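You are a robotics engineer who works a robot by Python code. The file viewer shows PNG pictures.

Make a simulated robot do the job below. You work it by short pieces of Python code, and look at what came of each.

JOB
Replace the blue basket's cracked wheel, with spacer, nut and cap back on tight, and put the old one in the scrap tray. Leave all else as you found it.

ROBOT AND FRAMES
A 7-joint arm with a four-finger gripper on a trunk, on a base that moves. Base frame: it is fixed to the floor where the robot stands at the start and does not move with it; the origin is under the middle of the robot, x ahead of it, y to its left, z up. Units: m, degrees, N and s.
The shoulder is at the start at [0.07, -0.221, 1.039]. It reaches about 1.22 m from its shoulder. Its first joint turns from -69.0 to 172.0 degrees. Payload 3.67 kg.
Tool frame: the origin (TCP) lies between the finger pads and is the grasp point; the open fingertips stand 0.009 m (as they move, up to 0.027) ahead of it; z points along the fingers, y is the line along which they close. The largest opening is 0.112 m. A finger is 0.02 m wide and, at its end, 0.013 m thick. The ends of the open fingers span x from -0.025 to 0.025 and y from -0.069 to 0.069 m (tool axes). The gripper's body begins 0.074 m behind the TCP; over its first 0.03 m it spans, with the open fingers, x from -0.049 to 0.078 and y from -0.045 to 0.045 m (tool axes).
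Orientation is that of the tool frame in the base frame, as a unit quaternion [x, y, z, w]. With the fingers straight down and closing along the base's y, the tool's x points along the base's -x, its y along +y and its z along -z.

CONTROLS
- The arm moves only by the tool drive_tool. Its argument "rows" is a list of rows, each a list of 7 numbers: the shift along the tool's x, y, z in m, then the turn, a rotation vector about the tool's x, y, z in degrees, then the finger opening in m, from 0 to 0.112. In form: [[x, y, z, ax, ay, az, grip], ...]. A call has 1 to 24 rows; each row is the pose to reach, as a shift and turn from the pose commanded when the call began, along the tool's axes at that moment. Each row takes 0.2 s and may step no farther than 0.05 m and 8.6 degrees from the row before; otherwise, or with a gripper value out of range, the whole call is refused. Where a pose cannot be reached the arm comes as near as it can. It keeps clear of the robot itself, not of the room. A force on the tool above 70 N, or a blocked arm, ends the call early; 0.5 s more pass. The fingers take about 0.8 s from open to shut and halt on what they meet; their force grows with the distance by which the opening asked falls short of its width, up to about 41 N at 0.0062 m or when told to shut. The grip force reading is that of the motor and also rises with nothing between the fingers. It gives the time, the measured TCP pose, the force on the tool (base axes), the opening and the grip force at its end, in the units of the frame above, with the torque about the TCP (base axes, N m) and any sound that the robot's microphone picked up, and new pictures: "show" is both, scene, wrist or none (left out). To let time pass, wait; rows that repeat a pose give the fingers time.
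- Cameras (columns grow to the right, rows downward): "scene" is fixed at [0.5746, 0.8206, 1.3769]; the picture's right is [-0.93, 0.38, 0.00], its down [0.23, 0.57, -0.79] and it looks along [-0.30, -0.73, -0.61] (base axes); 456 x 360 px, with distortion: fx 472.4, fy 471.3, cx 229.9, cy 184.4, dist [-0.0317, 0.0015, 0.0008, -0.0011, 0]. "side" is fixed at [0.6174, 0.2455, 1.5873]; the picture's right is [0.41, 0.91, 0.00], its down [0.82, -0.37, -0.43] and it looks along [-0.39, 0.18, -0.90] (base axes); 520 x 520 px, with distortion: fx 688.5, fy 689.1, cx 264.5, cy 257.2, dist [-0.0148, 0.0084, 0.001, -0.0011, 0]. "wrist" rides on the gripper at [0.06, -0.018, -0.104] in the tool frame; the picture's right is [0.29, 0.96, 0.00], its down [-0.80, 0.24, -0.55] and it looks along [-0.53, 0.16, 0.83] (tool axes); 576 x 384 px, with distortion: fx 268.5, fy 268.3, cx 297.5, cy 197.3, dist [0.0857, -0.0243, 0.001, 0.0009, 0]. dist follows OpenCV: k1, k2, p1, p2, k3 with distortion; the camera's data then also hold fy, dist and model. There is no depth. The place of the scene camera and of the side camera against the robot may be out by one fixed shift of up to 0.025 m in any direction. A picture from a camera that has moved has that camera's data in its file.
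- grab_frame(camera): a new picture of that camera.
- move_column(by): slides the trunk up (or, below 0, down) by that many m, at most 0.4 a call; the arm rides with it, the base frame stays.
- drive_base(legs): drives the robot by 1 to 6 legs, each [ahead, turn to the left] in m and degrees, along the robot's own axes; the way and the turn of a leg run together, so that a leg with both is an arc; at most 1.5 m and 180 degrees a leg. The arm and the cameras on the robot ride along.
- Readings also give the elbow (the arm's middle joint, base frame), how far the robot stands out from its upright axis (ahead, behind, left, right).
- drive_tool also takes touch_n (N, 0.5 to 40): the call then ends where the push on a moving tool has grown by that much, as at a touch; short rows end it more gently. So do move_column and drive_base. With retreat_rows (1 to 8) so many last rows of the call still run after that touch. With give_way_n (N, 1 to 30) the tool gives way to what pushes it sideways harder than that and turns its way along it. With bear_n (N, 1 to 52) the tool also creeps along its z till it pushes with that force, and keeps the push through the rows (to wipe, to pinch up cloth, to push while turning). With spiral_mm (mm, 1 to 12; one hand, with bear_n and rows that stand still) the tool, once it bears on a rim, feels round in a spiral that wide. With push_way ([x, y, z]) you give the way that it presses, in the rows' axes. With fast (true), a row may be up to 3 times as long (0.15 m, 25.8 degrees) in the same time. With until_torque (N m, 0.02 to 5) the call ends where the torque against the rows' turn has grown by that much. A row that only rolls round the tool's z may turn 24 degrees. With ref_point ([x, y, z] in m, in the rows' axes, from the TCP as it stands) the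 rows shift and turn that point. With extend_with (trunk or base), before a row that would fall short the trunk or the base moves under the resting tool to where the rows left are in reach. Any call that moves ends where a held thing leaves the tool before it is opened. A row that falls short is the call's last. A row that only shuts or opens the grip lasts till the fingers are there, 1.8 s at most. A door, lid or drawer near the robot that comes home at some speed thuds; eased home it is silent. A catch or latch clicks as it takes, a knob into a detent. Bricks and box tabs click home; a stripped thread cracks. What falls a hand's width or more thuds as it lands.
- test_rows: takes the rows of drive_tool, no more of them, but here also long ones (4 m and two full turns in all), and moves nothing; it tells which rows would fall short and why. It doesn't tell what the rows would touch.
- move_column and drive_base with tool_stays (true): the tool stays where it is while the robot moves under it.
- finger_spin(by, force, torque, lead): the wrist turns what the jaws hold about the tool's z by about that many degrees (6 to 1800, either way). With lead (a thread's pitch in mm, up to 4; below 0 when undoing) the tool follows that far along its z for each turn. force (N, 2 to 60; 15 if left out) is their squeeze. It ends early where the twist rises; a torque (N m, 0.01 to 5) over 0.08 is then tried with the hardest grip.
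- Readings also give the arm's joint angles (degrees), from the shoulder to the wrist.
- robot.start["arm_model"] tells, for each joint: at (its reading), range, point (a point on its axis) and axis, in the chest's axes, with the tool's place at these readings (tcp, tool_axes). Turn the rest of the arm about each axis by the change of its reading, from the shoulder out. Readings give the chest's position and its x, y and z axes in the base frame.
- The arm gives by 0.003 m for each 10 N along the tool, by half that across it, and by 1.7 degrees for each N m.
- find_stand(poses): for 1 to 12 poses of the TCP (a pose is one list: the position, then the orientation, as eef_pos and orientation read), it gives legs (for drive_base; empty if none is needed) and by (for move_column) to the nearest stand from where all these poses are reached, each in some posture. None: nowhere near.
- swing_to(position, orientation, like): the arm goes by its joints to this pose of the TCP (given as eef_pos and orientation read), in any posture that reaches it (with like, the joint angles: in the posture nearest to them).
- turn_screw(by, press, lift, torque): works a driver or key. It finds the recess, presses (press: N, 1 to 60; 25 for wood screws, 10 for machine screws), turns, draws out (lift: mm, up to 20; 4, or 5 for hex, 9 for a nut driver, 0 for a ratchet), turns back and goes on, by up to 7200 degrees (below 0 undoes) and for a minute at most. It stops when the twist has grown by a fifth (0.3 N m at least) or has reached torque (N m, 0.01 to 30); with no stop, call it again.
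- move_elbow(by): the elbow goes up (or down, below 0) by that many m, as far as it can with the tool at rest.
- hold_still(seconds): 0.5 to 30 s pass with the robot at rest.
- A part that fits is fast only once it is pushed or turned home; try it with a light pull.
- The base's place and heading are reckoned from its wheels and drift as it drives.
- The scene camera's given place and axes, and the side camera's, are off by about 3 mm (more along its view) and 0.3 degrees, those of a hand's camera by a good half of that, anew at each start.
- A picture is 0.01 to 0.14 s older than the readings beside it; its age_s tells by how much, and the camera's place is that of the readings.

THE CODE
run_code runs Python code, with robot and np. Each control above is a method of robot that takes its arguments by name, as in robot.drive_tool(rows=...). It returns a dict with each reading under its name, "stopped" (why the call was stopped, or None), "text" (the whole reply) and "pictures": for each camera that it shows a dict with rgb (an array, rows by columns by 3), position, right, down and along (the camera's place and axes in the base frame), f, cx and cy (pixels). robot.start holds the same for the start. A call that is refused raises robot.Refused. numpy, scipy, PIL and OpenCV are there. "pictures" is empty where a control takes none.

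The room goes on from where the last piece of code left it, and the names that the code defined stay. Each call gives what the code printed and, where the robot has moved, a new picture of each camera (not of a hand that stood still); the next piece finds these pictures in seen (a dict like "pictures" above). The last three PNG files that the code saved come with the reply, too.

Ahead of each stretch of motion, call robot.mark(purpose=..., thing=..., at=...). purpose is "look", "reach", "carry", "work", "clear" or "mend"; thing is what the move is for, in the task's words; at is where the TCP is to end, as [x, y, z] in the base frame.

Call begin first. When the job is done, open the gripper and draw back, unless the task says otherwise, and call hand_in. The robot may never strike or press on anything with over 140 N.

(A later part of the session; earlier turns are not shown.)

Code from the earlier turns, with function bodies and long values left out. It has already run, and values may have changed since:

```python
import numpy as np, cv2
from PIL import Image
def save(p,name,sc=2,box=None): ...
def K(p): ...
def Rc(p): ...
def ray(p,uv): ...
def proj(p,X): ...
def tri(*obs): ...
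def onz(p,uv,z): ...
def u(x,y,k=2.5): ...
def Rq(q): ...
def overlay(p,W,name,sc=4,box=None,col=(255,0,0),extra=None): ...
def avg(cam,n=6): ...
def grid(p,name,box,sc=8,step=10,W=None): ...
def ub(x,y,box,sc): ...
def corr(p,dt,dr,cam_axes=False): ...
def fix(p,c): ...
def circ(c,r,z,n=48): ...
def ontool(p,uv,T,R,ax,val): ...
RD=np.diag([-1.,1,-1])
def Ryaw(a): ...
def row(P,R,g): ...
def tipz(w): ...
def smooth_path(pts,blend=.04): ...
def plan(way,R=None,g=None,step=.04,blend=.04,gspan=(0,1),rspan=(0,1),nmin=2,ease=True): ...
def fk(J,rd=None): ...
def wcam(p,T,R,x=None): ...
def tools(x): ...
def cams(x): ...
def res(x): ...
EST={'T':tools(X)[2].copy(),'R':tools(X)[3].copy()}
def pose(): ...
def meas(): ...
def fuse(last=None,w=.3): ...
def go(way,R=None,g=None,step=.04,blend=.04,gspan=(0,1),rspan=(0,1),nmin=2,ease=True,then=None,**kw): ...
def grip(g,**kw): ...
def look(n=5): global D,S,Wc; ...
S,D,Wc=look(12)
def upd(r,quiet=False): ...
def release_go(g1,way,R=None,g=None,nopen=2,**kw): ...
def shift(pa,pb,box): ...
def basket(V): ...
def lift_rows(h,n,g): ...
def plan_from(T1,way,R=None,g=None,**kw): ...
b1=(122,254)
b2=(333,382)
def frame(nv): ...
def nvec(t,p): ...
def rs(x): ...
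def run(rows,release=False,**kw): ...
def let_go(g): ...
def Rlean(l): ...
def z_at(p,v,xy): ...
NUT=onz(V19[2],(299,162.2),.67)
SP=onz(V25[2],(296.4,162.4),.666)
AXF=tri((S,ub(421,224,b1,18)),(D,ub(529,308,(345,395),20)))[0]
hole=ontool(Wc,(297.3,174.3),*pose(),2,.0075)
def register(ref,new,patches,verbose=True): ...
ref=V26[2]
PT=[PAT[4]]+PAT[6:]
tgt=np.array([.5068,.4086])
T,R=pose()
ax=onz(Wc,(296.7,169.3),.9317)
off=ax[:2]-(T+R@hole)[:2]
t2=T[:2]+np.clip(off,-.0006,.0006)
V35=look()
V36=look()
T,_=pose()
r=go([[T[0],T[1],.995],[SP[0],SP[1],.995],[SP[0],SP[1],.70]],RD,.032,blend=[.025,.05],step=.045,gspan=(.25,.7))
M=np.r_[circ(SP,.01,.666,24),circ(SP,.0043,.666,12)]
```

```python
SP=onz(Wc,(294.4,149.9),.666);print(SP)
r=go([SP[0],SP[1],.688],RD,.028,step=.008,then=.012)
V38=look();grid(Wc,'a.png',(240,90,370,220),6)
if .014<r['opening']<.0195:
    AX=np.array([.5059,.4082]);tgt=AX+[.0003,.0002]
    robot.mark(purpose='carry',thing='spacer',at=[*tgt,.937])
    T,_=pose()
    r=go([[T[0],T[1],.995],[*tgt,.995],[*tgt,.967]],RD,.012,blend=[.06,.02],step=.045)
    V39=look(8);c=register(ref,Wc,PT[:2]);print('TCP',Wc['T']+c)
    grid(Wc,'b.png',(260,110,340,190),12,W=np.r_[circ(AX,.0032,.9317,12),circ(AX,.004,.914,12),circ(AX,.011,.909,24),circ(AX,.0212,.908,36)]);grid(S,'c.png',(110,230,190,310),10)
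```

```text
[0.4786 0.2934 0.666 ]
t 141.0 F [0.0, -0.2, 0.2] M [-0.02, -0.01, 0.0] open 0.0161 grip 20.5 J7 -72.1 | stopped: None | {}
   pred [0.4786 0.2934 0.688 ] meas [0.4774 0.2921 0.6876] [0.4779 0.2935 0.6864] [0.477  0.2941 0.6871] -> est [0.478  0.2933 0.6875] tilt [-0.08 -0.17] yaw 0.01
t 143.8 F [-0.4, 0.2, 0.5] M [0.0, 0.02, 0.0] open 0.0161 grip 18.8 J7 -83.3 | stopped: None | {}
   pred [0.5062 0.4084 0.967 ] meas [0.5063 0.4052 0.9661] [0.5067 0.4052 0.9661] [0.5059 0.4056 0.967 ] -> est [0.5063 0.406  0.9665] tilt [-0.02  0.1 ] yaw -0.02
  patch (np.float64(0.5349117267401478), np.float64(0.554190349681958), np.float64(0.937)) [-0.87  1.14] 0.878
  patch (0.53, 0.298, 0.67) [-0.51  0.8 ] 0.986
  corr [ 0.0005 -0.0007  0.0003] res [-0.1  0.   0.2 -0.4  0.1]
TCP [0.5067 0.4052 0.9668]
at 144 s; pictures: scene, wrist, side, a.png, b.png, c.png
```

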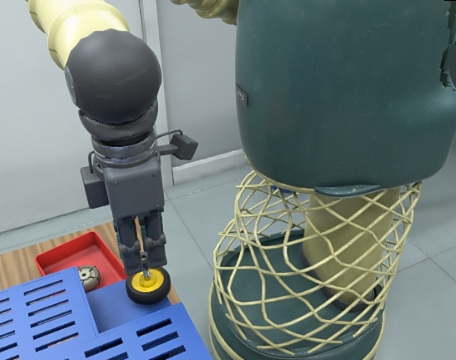

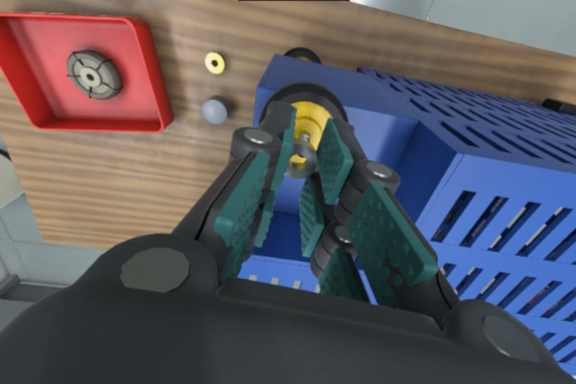

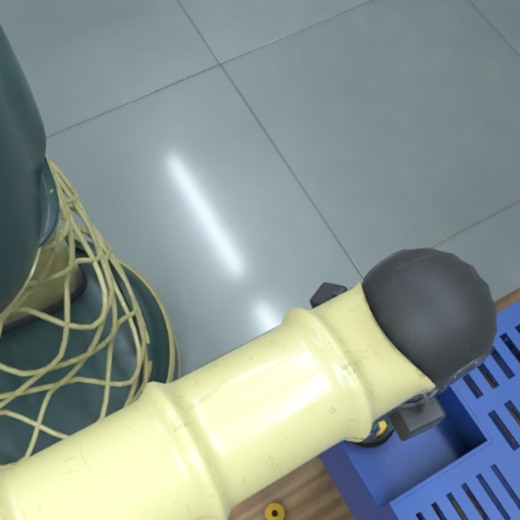

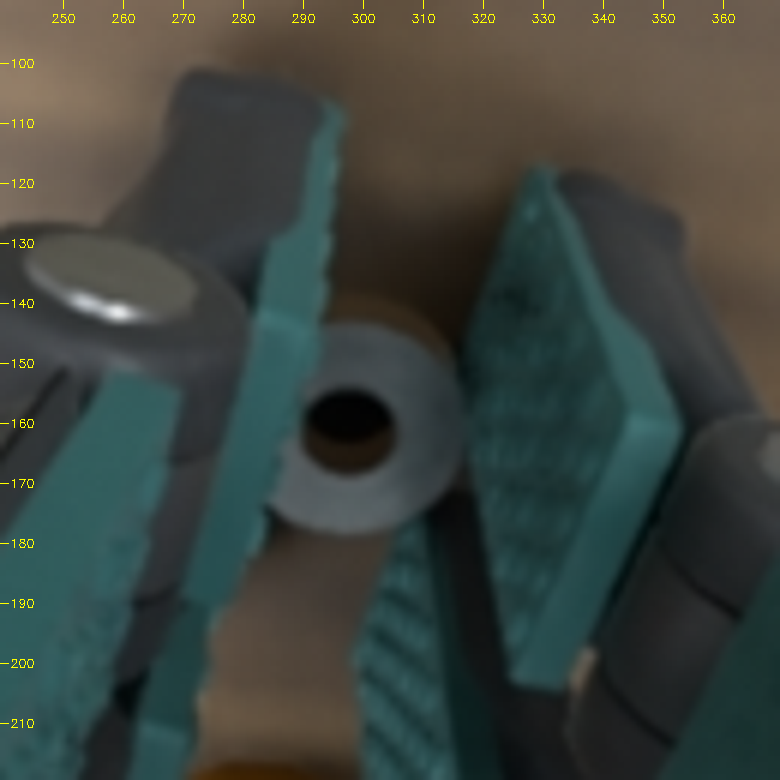

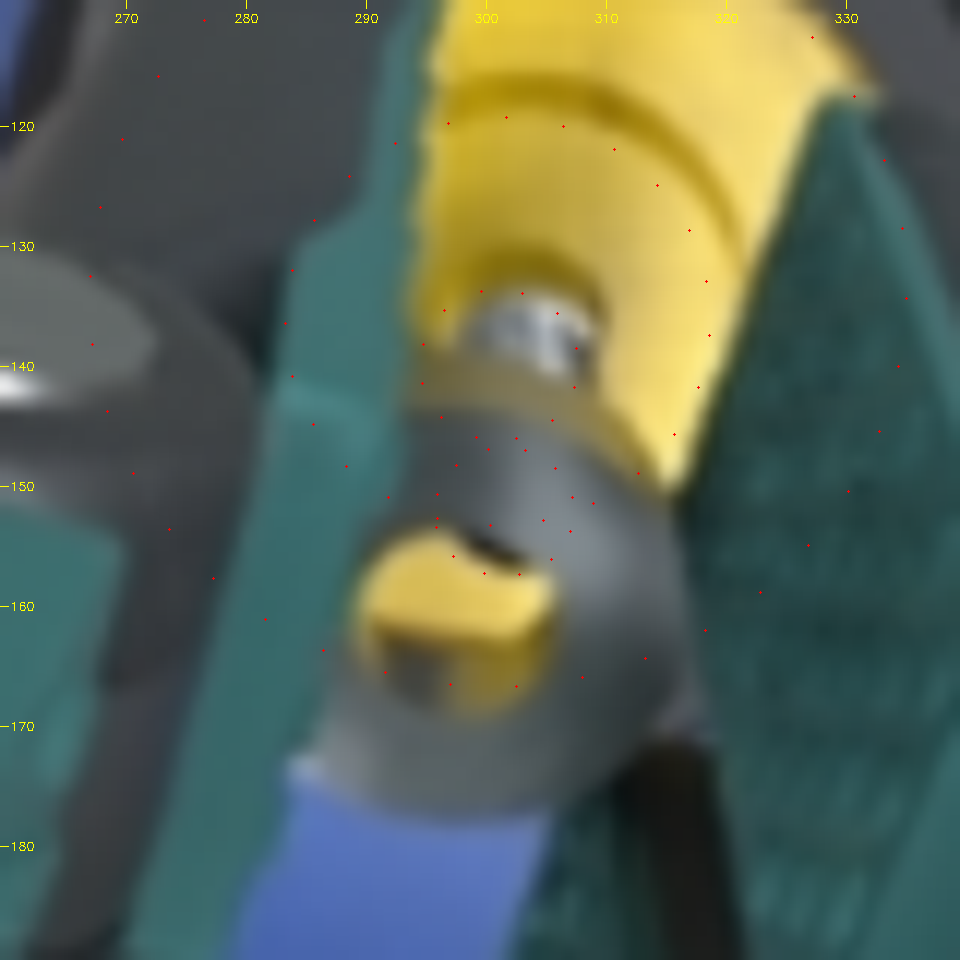

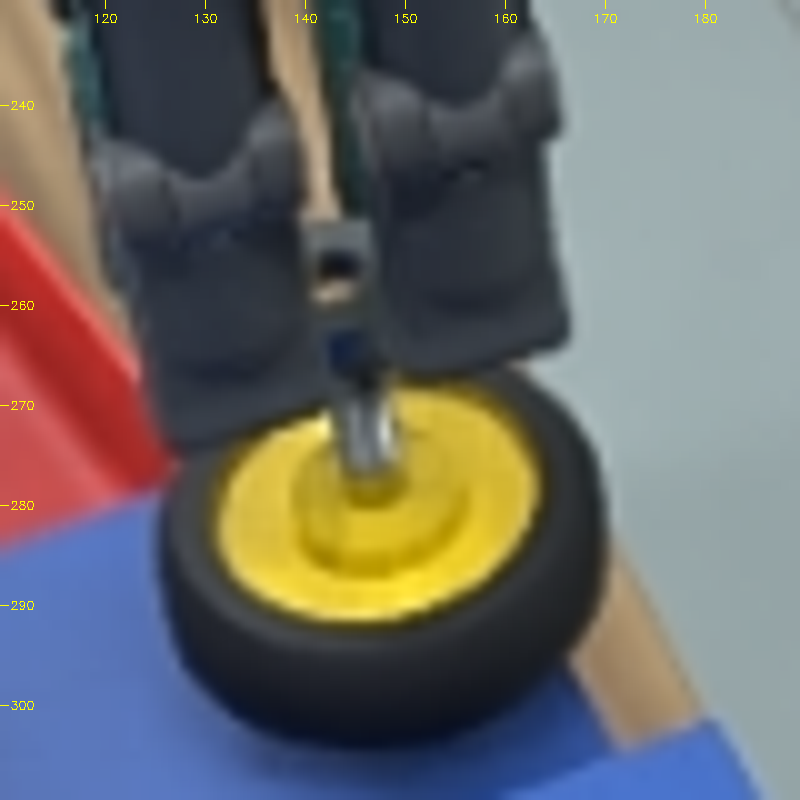

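```python
hole=ontool(Wc,(297.6,161.3),Wc['T'],Wc['R'],2,.0218);print(hole)
EST['T']=Wc['T']+c;tgt=AX-(RD@hole)[:2];print(tgt)
r=go([*tgt,.9618],RD,.012,nmin=2,ease=False)
V40=look(8);c=register(V39[2],Wc,PT[:2])+c;print('TCP',Wc['T']+c)
T,R=pose();H=T+R@hole
grid(Wc,'b.png',(270,120,330,185),15,W=np.r_[circ(H,.0032,.9317,16),circ(H,.004,.914,12),circ(H,.011,.909,24)]);grid(S,'c.png',(120,240,180,300),14)
```

```text
[ 0.0006 -0.0002  0.0218]
[0.5065 0.4084]
t 144.5 F [-0.4, -0.3, -0.1] M [-0.01, 0.01, 0.01] open 0.0161 grip 19.5 J7 -83.4 | stopped: None | {}
   pred [0.5065 0.4084 0.9618] meas [0.5062 0.4074 0.9612] [0.5065 0.4095 0.961 ] [0.5057 0.4092 0.9614] -> est [0.5063 0.4085 0.9615] tilt [-0.02 -0.  ] yaw 0.0
  patch (np.float64(0.5349117267401478), np.float64(0.554190349681958), np.float64(0.937)) [-0.07 -1.91] 0.928
  patch (0.53, 0.298, 0.67) [ 0.38 -1.65] 0.997
  corr [-0.0002  0.0016  0.0003] res [-0.3  0.4  0.7 -0.9 -0.1  0.8  0.1]
TCP [0.5066 0.4094 0.962 ]
at 145 s; pictures: scene, wrist, side, b.png, c.png
```

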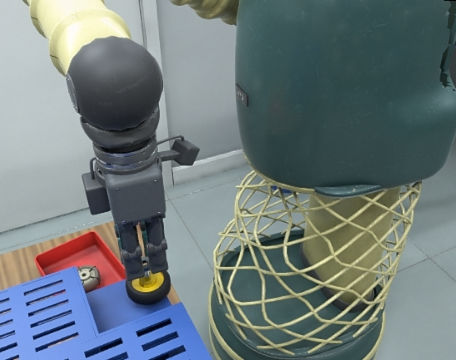

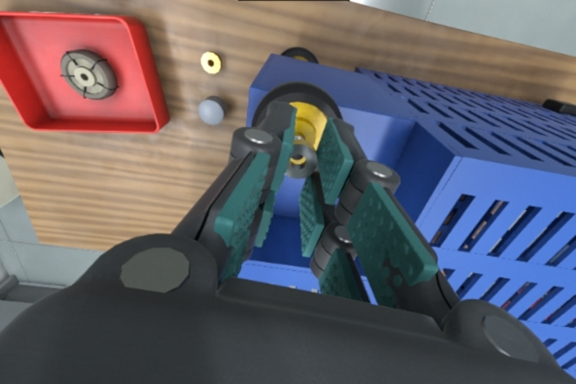

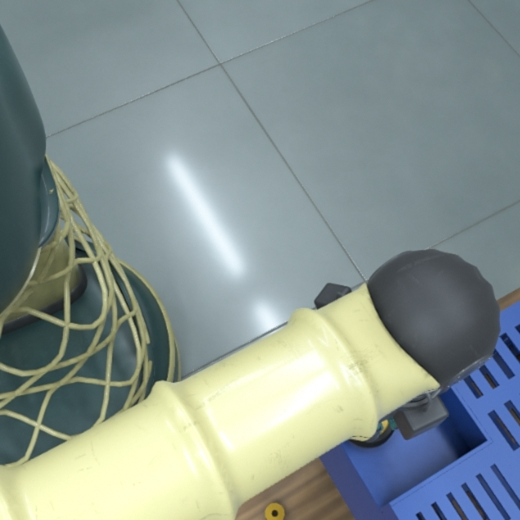

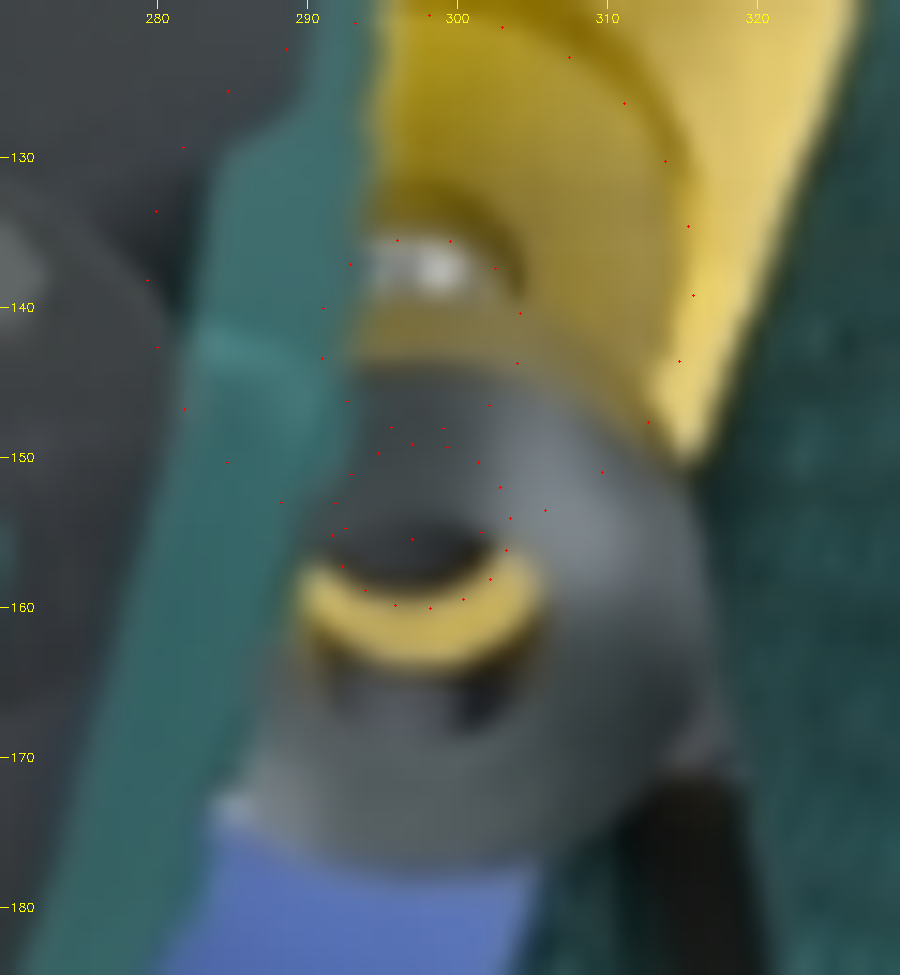

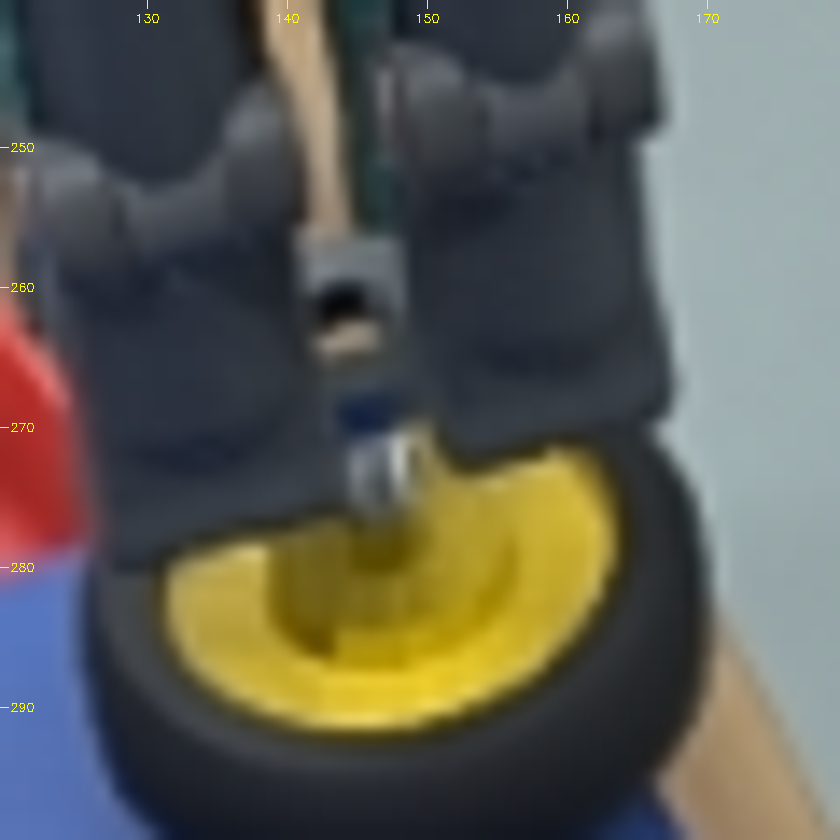

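```python
T,R=pose();t2=T[:2]+[-.0001,-.0005]
r=go([[*t2,.960],[*t2,.933]],RD,.012,step=.003,ease=False,blend=.0005,touch_n=3)
V41=look();basket(V41);T,R=pose();H=T+R@hole
grid(Wc,'b.png',(265,125,335,195),13,W=np.r_[circ(H,.0032,.9317,16)]);grid(S,'c.png',(120,245,180,305),12)
```

```text
t 145.6 F [-1.0, -1.4, -0.6] M [-0.03, 0.05, 0.01] open 0.0161 grip 19.3 J7 -83.3 | stopped: stopped in row 3: the force on the tool changed by as much as was asked; the commanded pose now lies on the row's line, as far along as the tool got | {}
   pred None meas [0.5064 0.4084 0.9594] [0.5077 0.4087 0.9575] [0.5063 0.4088 0.958 ] -> est [0.5068 0.4086 0.9583] tilt [-0.04  0.06] yaw -0.0
basket at [0.5077 0.5207] moved [ 0.0039 -0.0037] 0.983
basket at [0.6167 0.4529] moved [ 0.005  -0.0021] 0.979
at 146 s; pictures: scene, wrist, side, b.png, c.png
```

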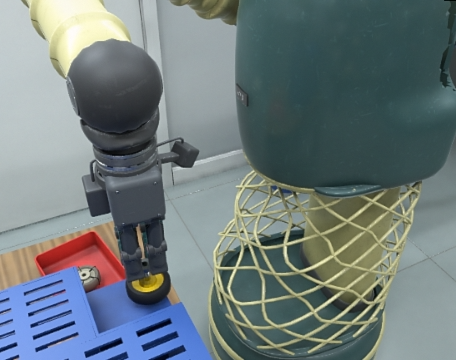

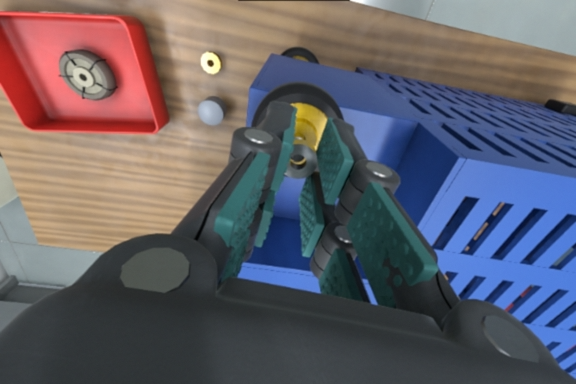

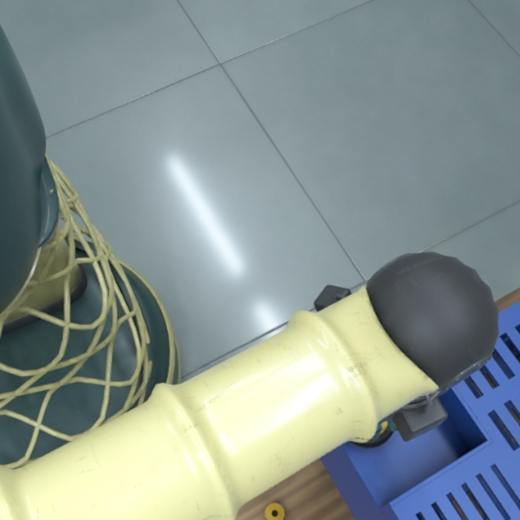

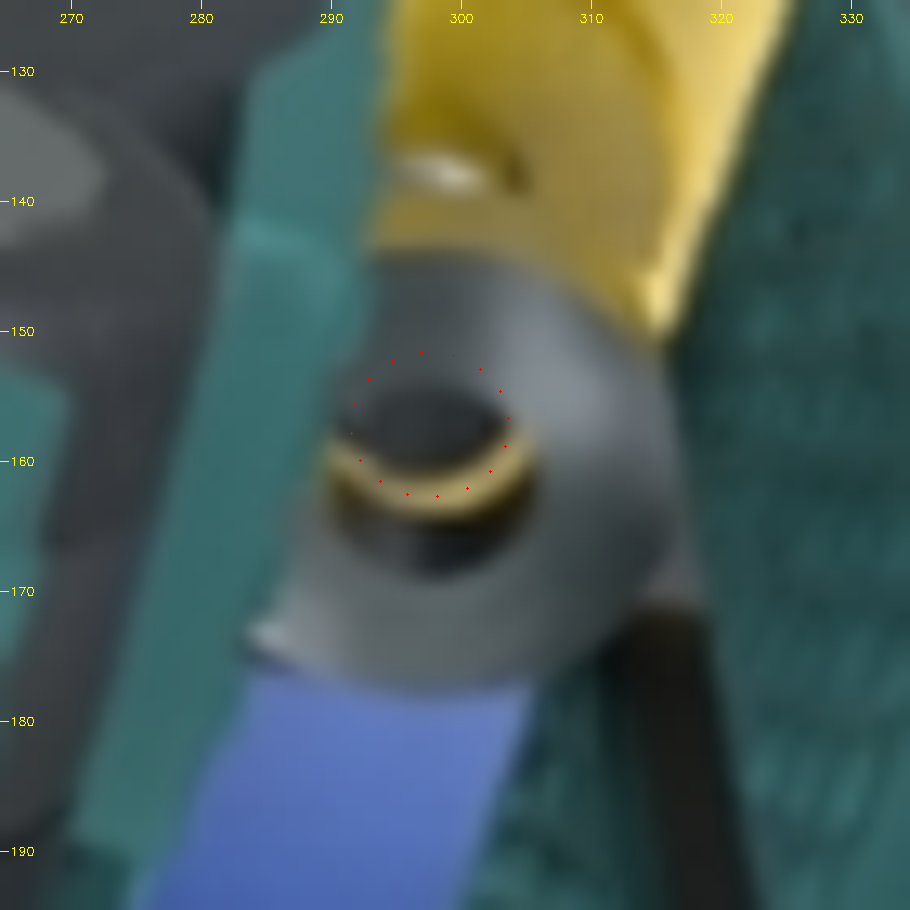

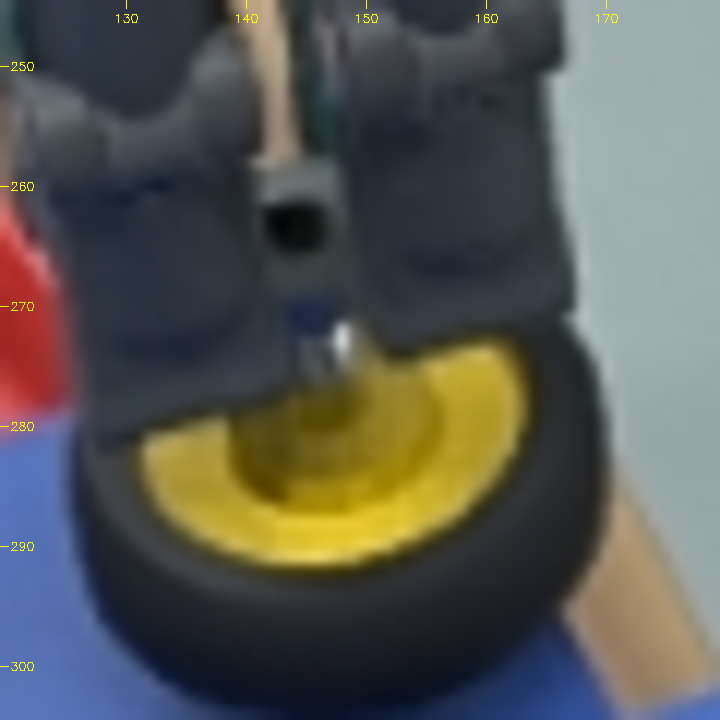

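```python
T,R=pose();t2=T[:2]+[-.0007,-.0002]
r=go([[*t2,T[2]-.0008],[*t2,.933]],RD,.012,step=.002,ease=False,blend=.0003,touch_n=5)
V42=look();basket(V42);T,R=pose();H=T+R@hole
grid(Wc,'b.png',(265,125,335,195),13,W=np.r_[circ(H,.0032,.9317,16)]);grid(S,'c.png',(120,245,180,305),12)
```

```text
t 147.8 F [0.5, -1.4, -0.8] M [-0.02, 0.0, -0.02] open 0.0161 grip 19.8 J7 -82.9 | stopped: stopped in row 9: the force on the tool changed by as much as was asked; the commanded pose now lies on the row's line, as far along as the tool got | {}
   pred None meas [0.5051 0.4093 0.9479] [0.5054 0.4088 0.945 ] [0.5045 0.4092 0.9472] -> est [0.505  0.4091 0.9467] tilt [-0.    0.07] yaw 0.01
basket at [0.5077 0.5207] moved [ 0.0036 -0.0035] 0.984
basket at [0.6167 0.4529] moved [ 0.0046 -0.0021] 0.98
at 148 s; pictures: scene, wrist, side, b.png, c.png
```

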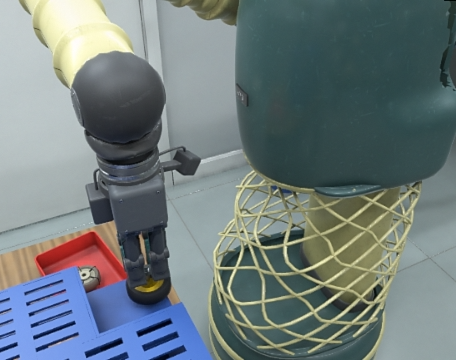

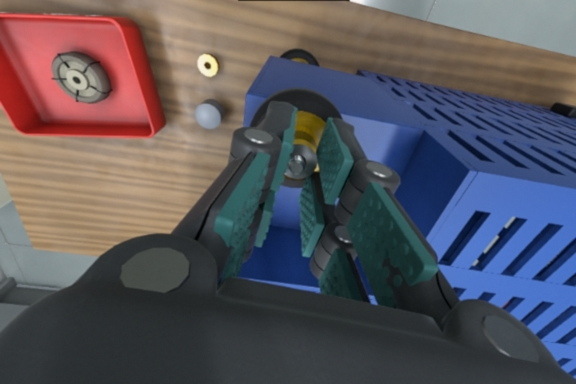

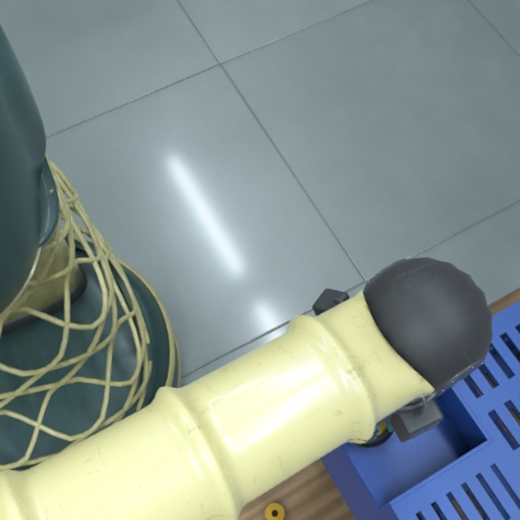

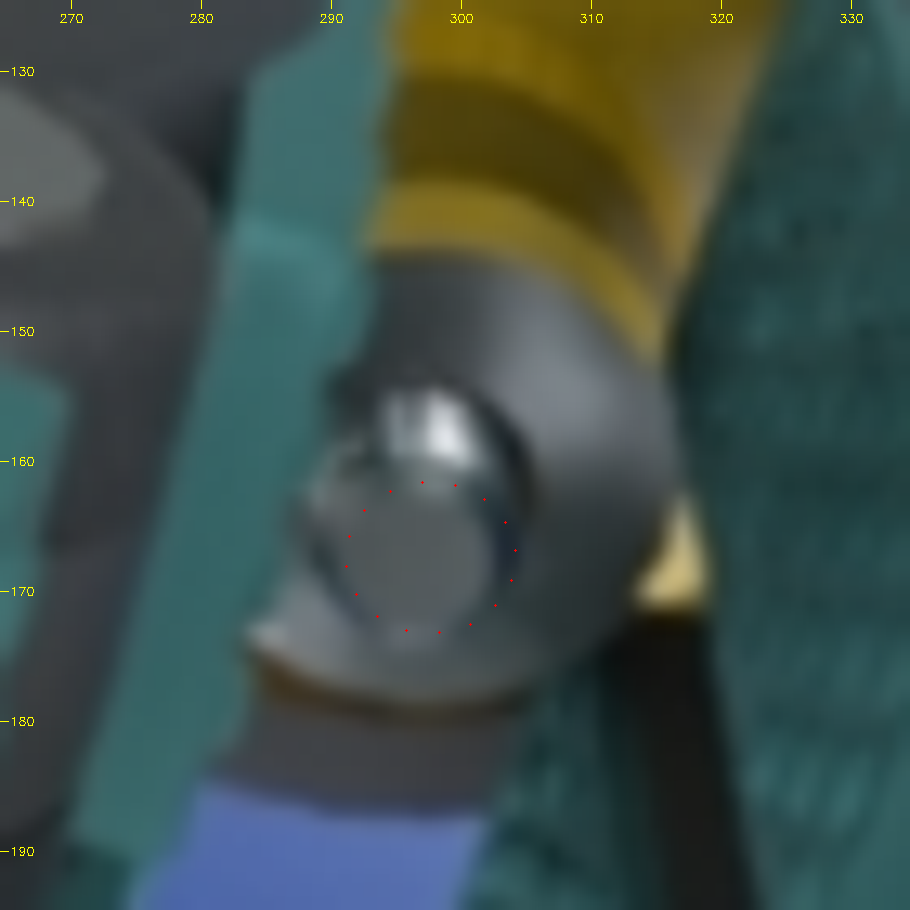

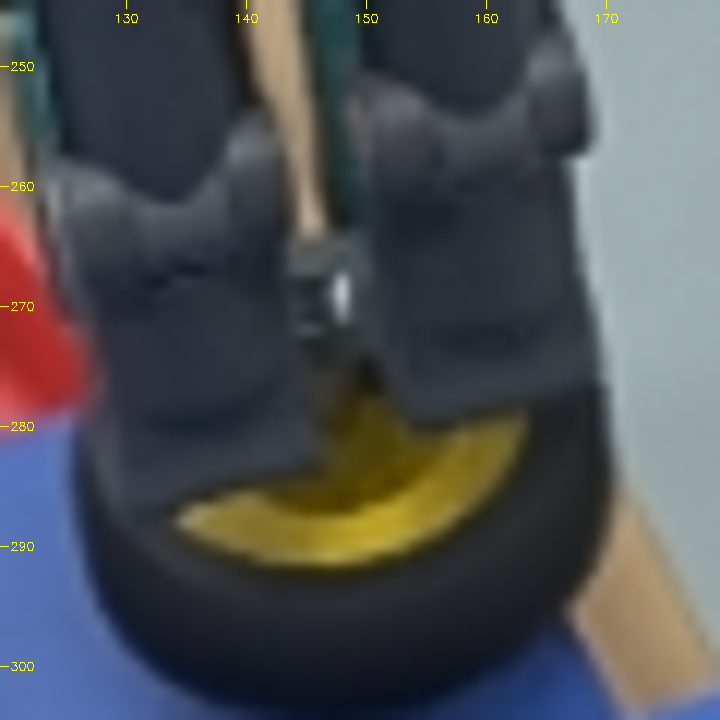

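```python
robot.mark(purpose='work',thing='spacer',at=[*tgt,.937])
r=run([[0,0,0,0,0,0,.012]]*3,bear_n=7,spiral_mm=1.5)
V43=look();basket(V43);T,R=pose();H=T+R@hole
grid(Wc,'b.png',(265,125,335,195),13,W=np.r_[circ(H,.0032,.9317,16)]);grid(S,'c.png',(120,245,180,305),12)
```

```text
t 153.1 F [-0.2, -0.1, -0.2] M [0.01, 0.02, -0.02] open 0.0161 grip 19.0 J7 -83.0 | stopped: stopped in row 3: it sank and bears again, or is held from two sides; the commanded pose is now the measured one | {'mean force': [1.0, -1.34, 5.37], 'the tool went since the first touch': [0.0, 0.0016, -0.0061]}
   pred None meas [0.5061 0.4101 0.9379] [0.5053 0.4119 0.9356] [0.5036 0.4114 0.9366] -> est [0.505  0.4111 0.9367] tilt [-0.47 -0.3 ] yaw 0.1
basket at [0.5077 0.5207] moved [ 0.0033 -0.0019] 0.987
basket at [0.6167 0.4529] moved [ 0.004  -0.0009] 0.978
at 153 s; pictures: scene, wrist, side, b.png, c.png
```

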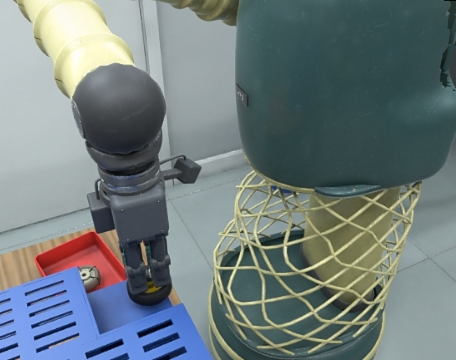

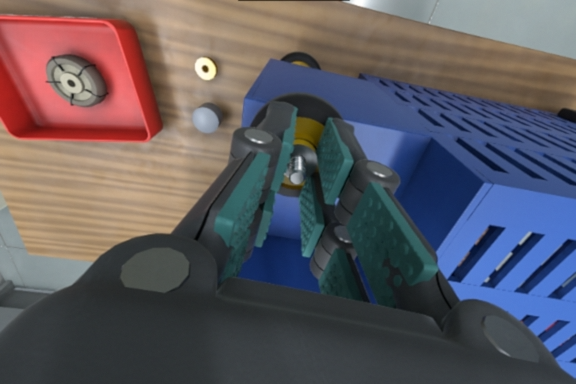

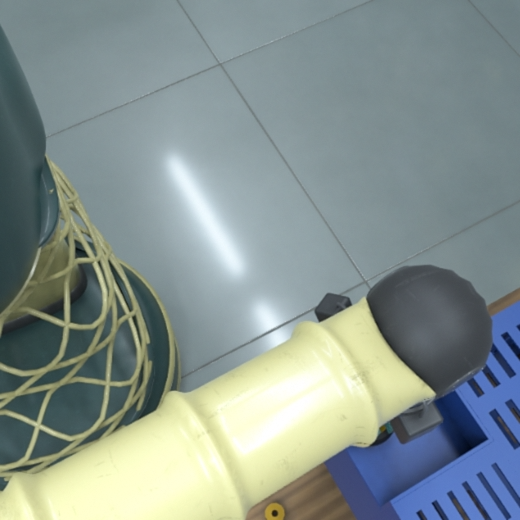

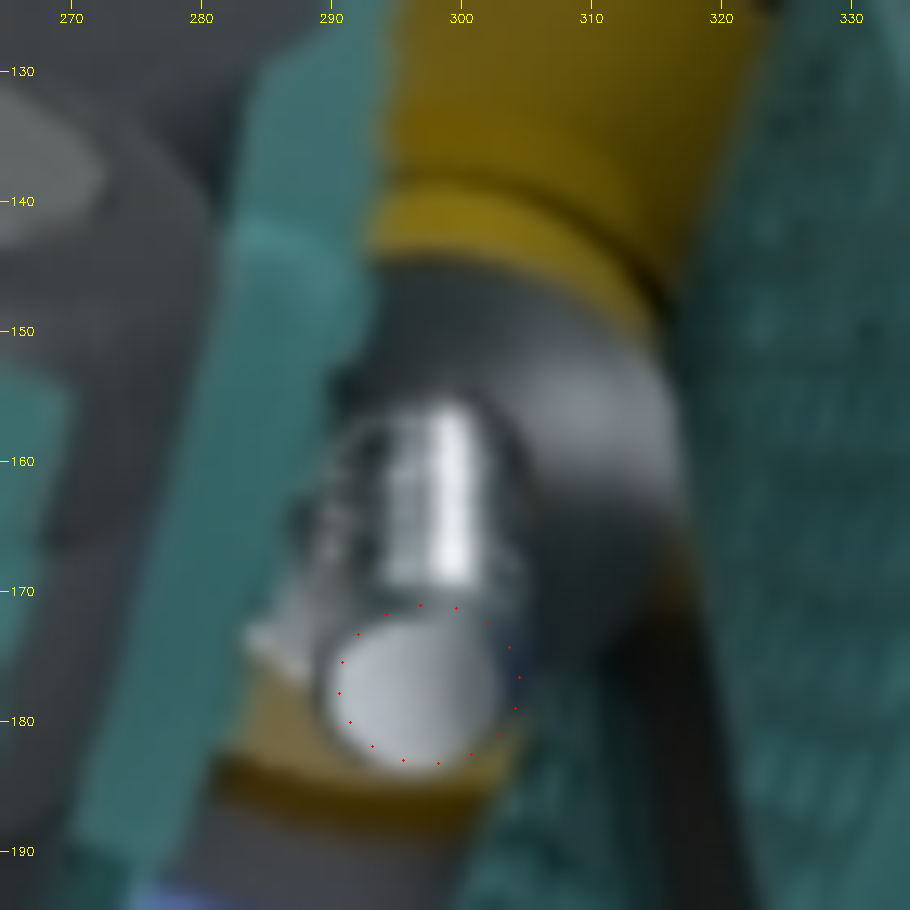

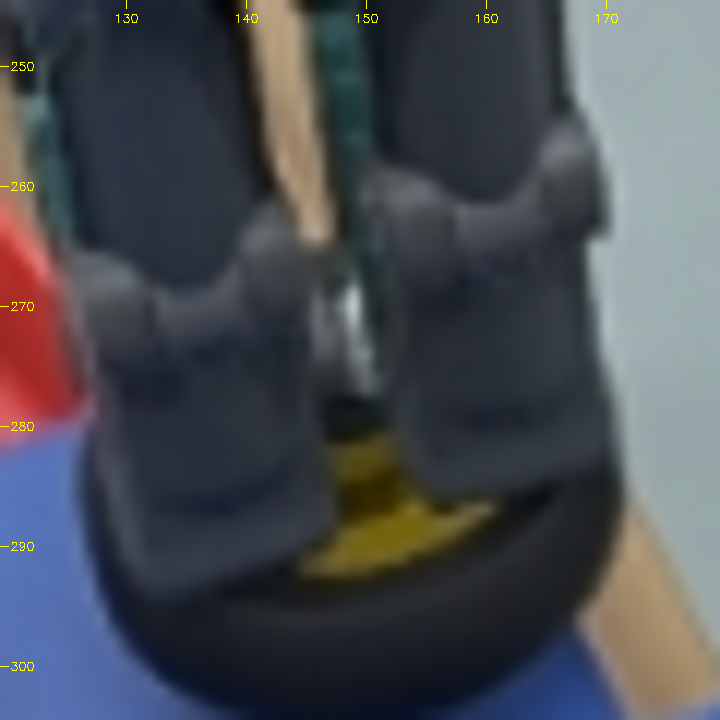

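```python
robot.mark(purpose='clear',thing='spacer',at=[*tgt,.98])
r=let_go(.030)
V44=look(8);grid(Wc,'b.png',(260,125,340,205),10)
robot.mark(purpose='reach',thing='nut',at=[NUT[0],NUT[1],.688])
T,_=pose()
r=go([[T[0],T[1],.995],[NUT[0],NUT[1],.995],[NUT[0],NUT[1],.703]],RD,.038,blend=[.025,.05],step=.045,gspan=(.2,.6))
V45=look(8);M=np.r_[circ(NUT,.012,.67,24),circ(NUT,.004,.67,12)];grid(Wc,'a.png',(240,90,370,220),7,W=M)
im1=Image.fromarray(S['rgb']).crop((122,254,174,308)).resize((728,756),Image.BICUBIC);im2=Image.fromarray(D['rgb']).crop((333,382,401,450)).resize((748,748),Image.BICUBIC)
im=Image.new('RGB',(1476,756));im.paste(im1,(0,0));im.paste(im2,(728,0));im.save('c.png')
```

```text
t 153.7 F [-0.2, -0.4, 0.0] M [-0.03, -0.02, -0.01] open 0.0298 grip 0.0 J7 -83.0 | stopped: None | {'mean force': [0.02, -0.26, 0.35]}
   pred [0.505  0.4111 0.9367] meas [0.5064 0.4101 0.9378] [0.5055 0.412  0.9355] [0.5035 0.4114 0.9359] -> est [0.5051 0.4111 0.9366] tilt [-0.49 -0.3 ] yaw 0.1
t 156.7 F [-0.1, 0.5, 0.4] M [-0.03, 0.03, -0.03] open 0.0381 grip 0.2 J7 -78.7 | stopped: None | {}
   pred [0.5302 0.2983 0.703 ] meas [0.5305 0.2973 0.7033] [0.5323 0.2977 0.703 ] [0.5299 0.2981 0.7029] -> est [0.5308 0.2978 0.7031] tilt [ 0.12 -0.09] yaw 0.02
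at 157 s; pictures: scene, wrist, side, b.png, a.png, c.png
```

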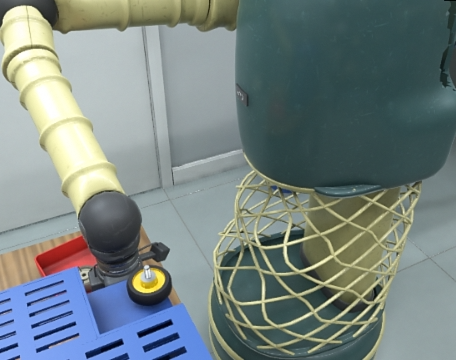

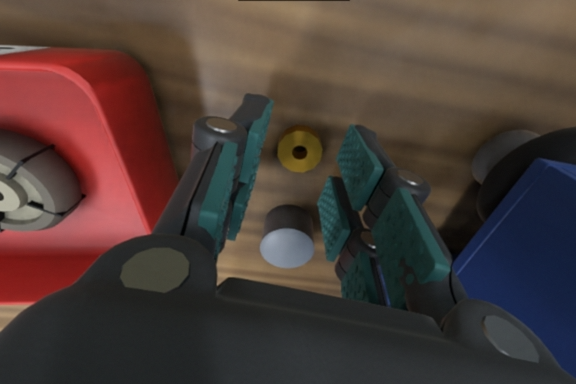

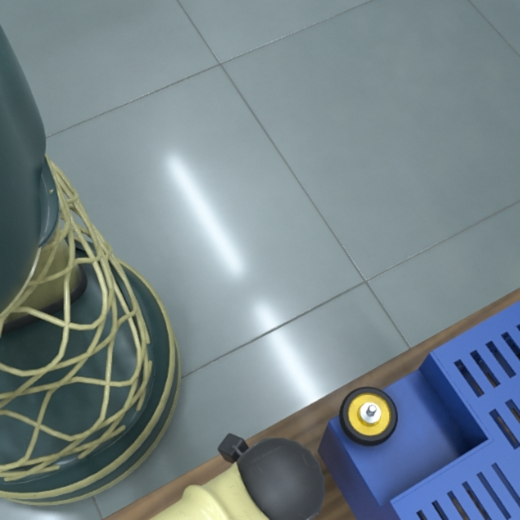

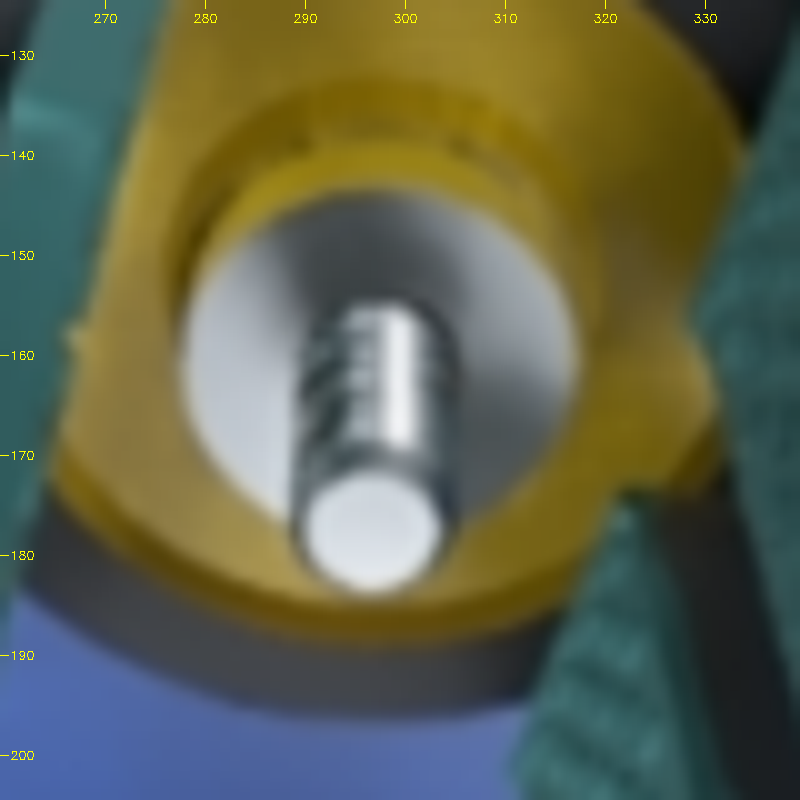

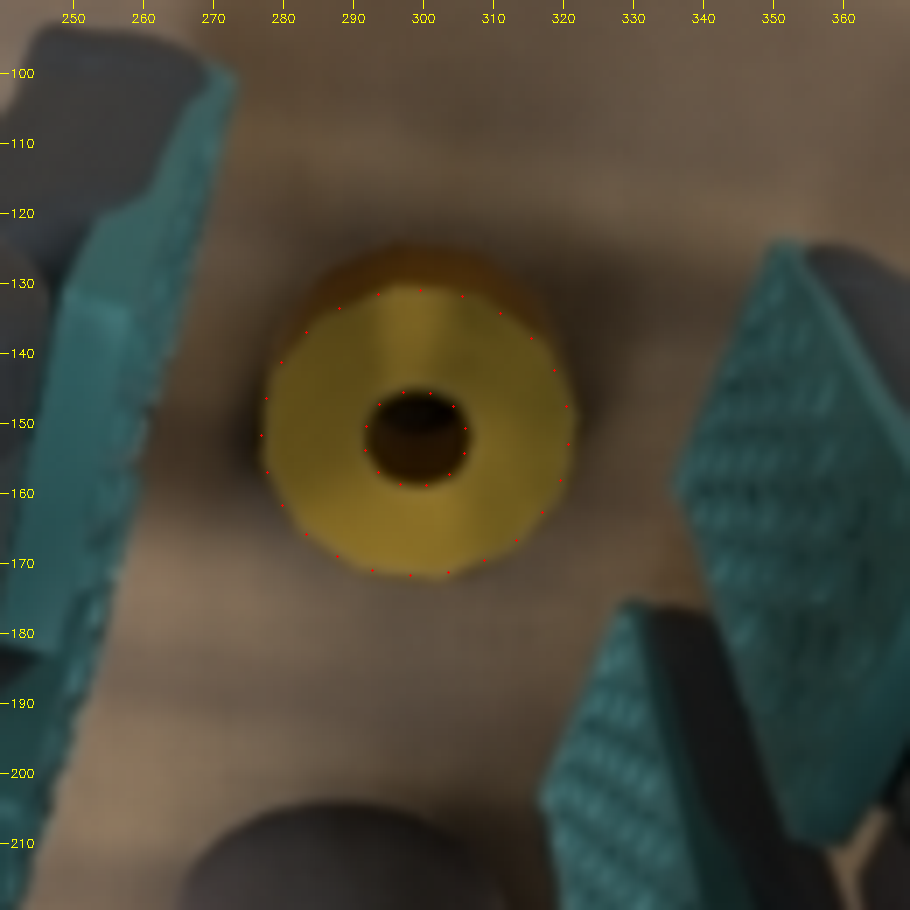

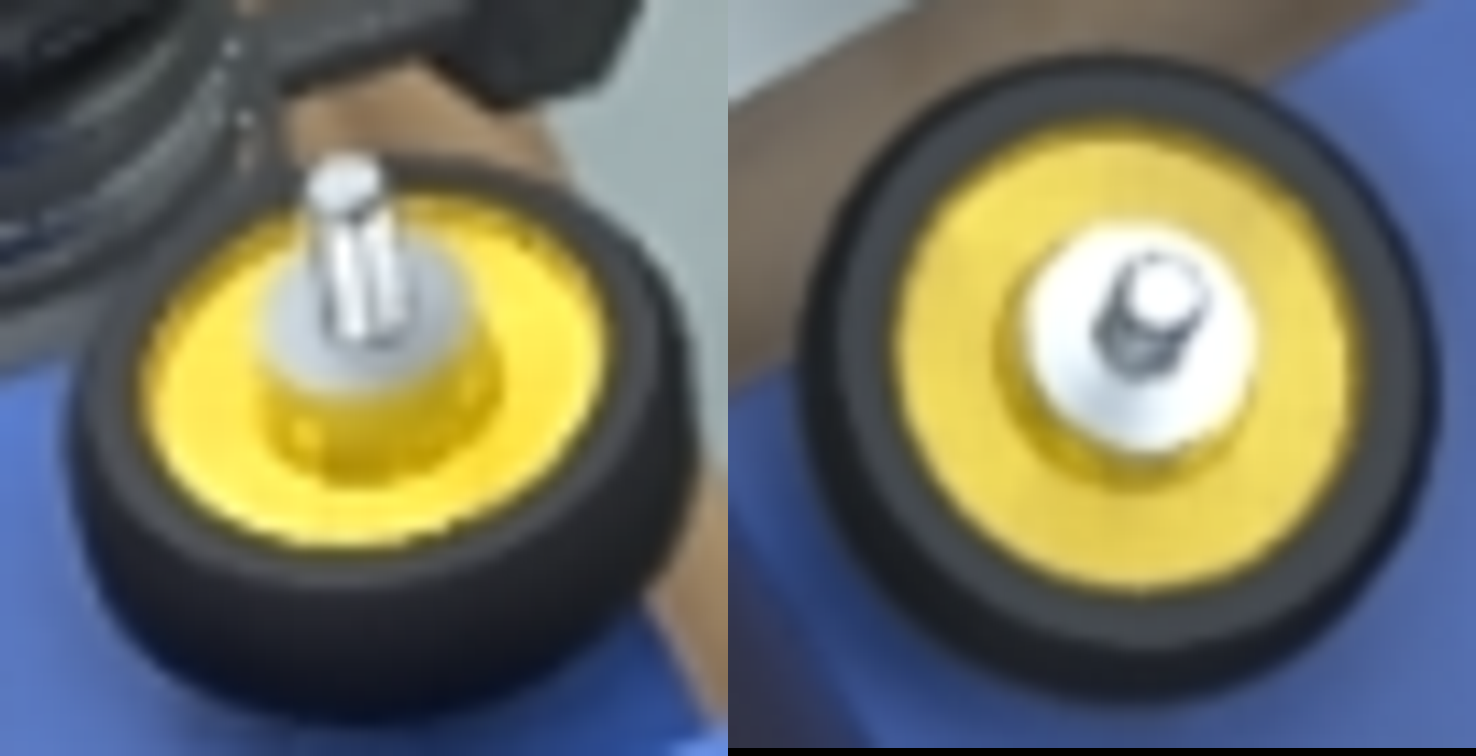

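```python
NUT=onz(Wc,(299.2,152.1),.67);print(NUT)
AX=onz(V44[2],(296.7,177.6),.9317)[:2];AXF2=tri((S,ub(344,184,b1,14)),(D,ub(1164-728,292,b2,11)))[0];print(AX,AXF2,AXF2-AXF)
print('spacer top',tri((S,ub(366,313,b1,14)),(D,ub(1141-728,336,b2,11)))[0])
r=go([NUT[0],NUT[1],.6883],RD,.034,step=.008,then=0.)
V46=look();grid(Wc,'a.png',(240,90,370,220),6)
if .02<r['opening']<.026:
    AX=(AX+np.array([.5059,.4082])+(AXF2-AXF)[:2])/2;tgt=AX+[.0002,.0006]
    robot.mark(purpose='carry',thing='nut',at=[*tgt,.948])
    T,_=pose()
    r=go([[T[0],T[1],.995],[*tgt,.995],[*tgt,.9655]],RD,0.,blend=[.06,.02],step=.045)
    V47=look(8)
    grid(Wc,'b.png',(260,110,340,190),12,W=np.r_[circ(AX,.0032,.9317,12),circ(AX,.010,.915,24),circ(AX,.0212,.908,36)]);grid(S,'c.png',(110,230,190,310),10)
```

```text
[0.53   0.2985 0.67  ]
[0.5046 0.4105] [0.5042 0.4102 0.9316] [-0.0011  0.0019  0.0001]
spacer top [0.5042 0.4106 0.9147]
t 158.2 F [-0.4, 1.0, 0.3] M [0.05, -0.01, 0.0] open 0.0224 grip 40.8 J7 -78.8 | stopped: None | {}
   pred [0.53   0.2985 0.6883] meas [0.5301 0.2973 0.687 ] [0.5308 0.2977 0.6873] [0.5293 0.2984 0.6877] -> est [0.53   0.2981 0.6878] tilt [-0.16  0.04] yaw -0.01
t 161.0 F [0.8, 0.3, -0.3] M [-0.02, -0.02, -0.04] open 0.0224 grip 40.7 J7 -82.9 | stopped: None | {}
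   pred [0.5049 0.4109 0.9655] meas [0.5028 0.4114 0.9656] [0.5044 0.4129 0.9652] [0.5026 0.4122 0.9658] -> est [0.5036 0.4119 0.9655] tilt [0.1  0.07] yaw 0.05
at 161 s; pictures: scene, wrist, side, a.png, b.png, c.png
```

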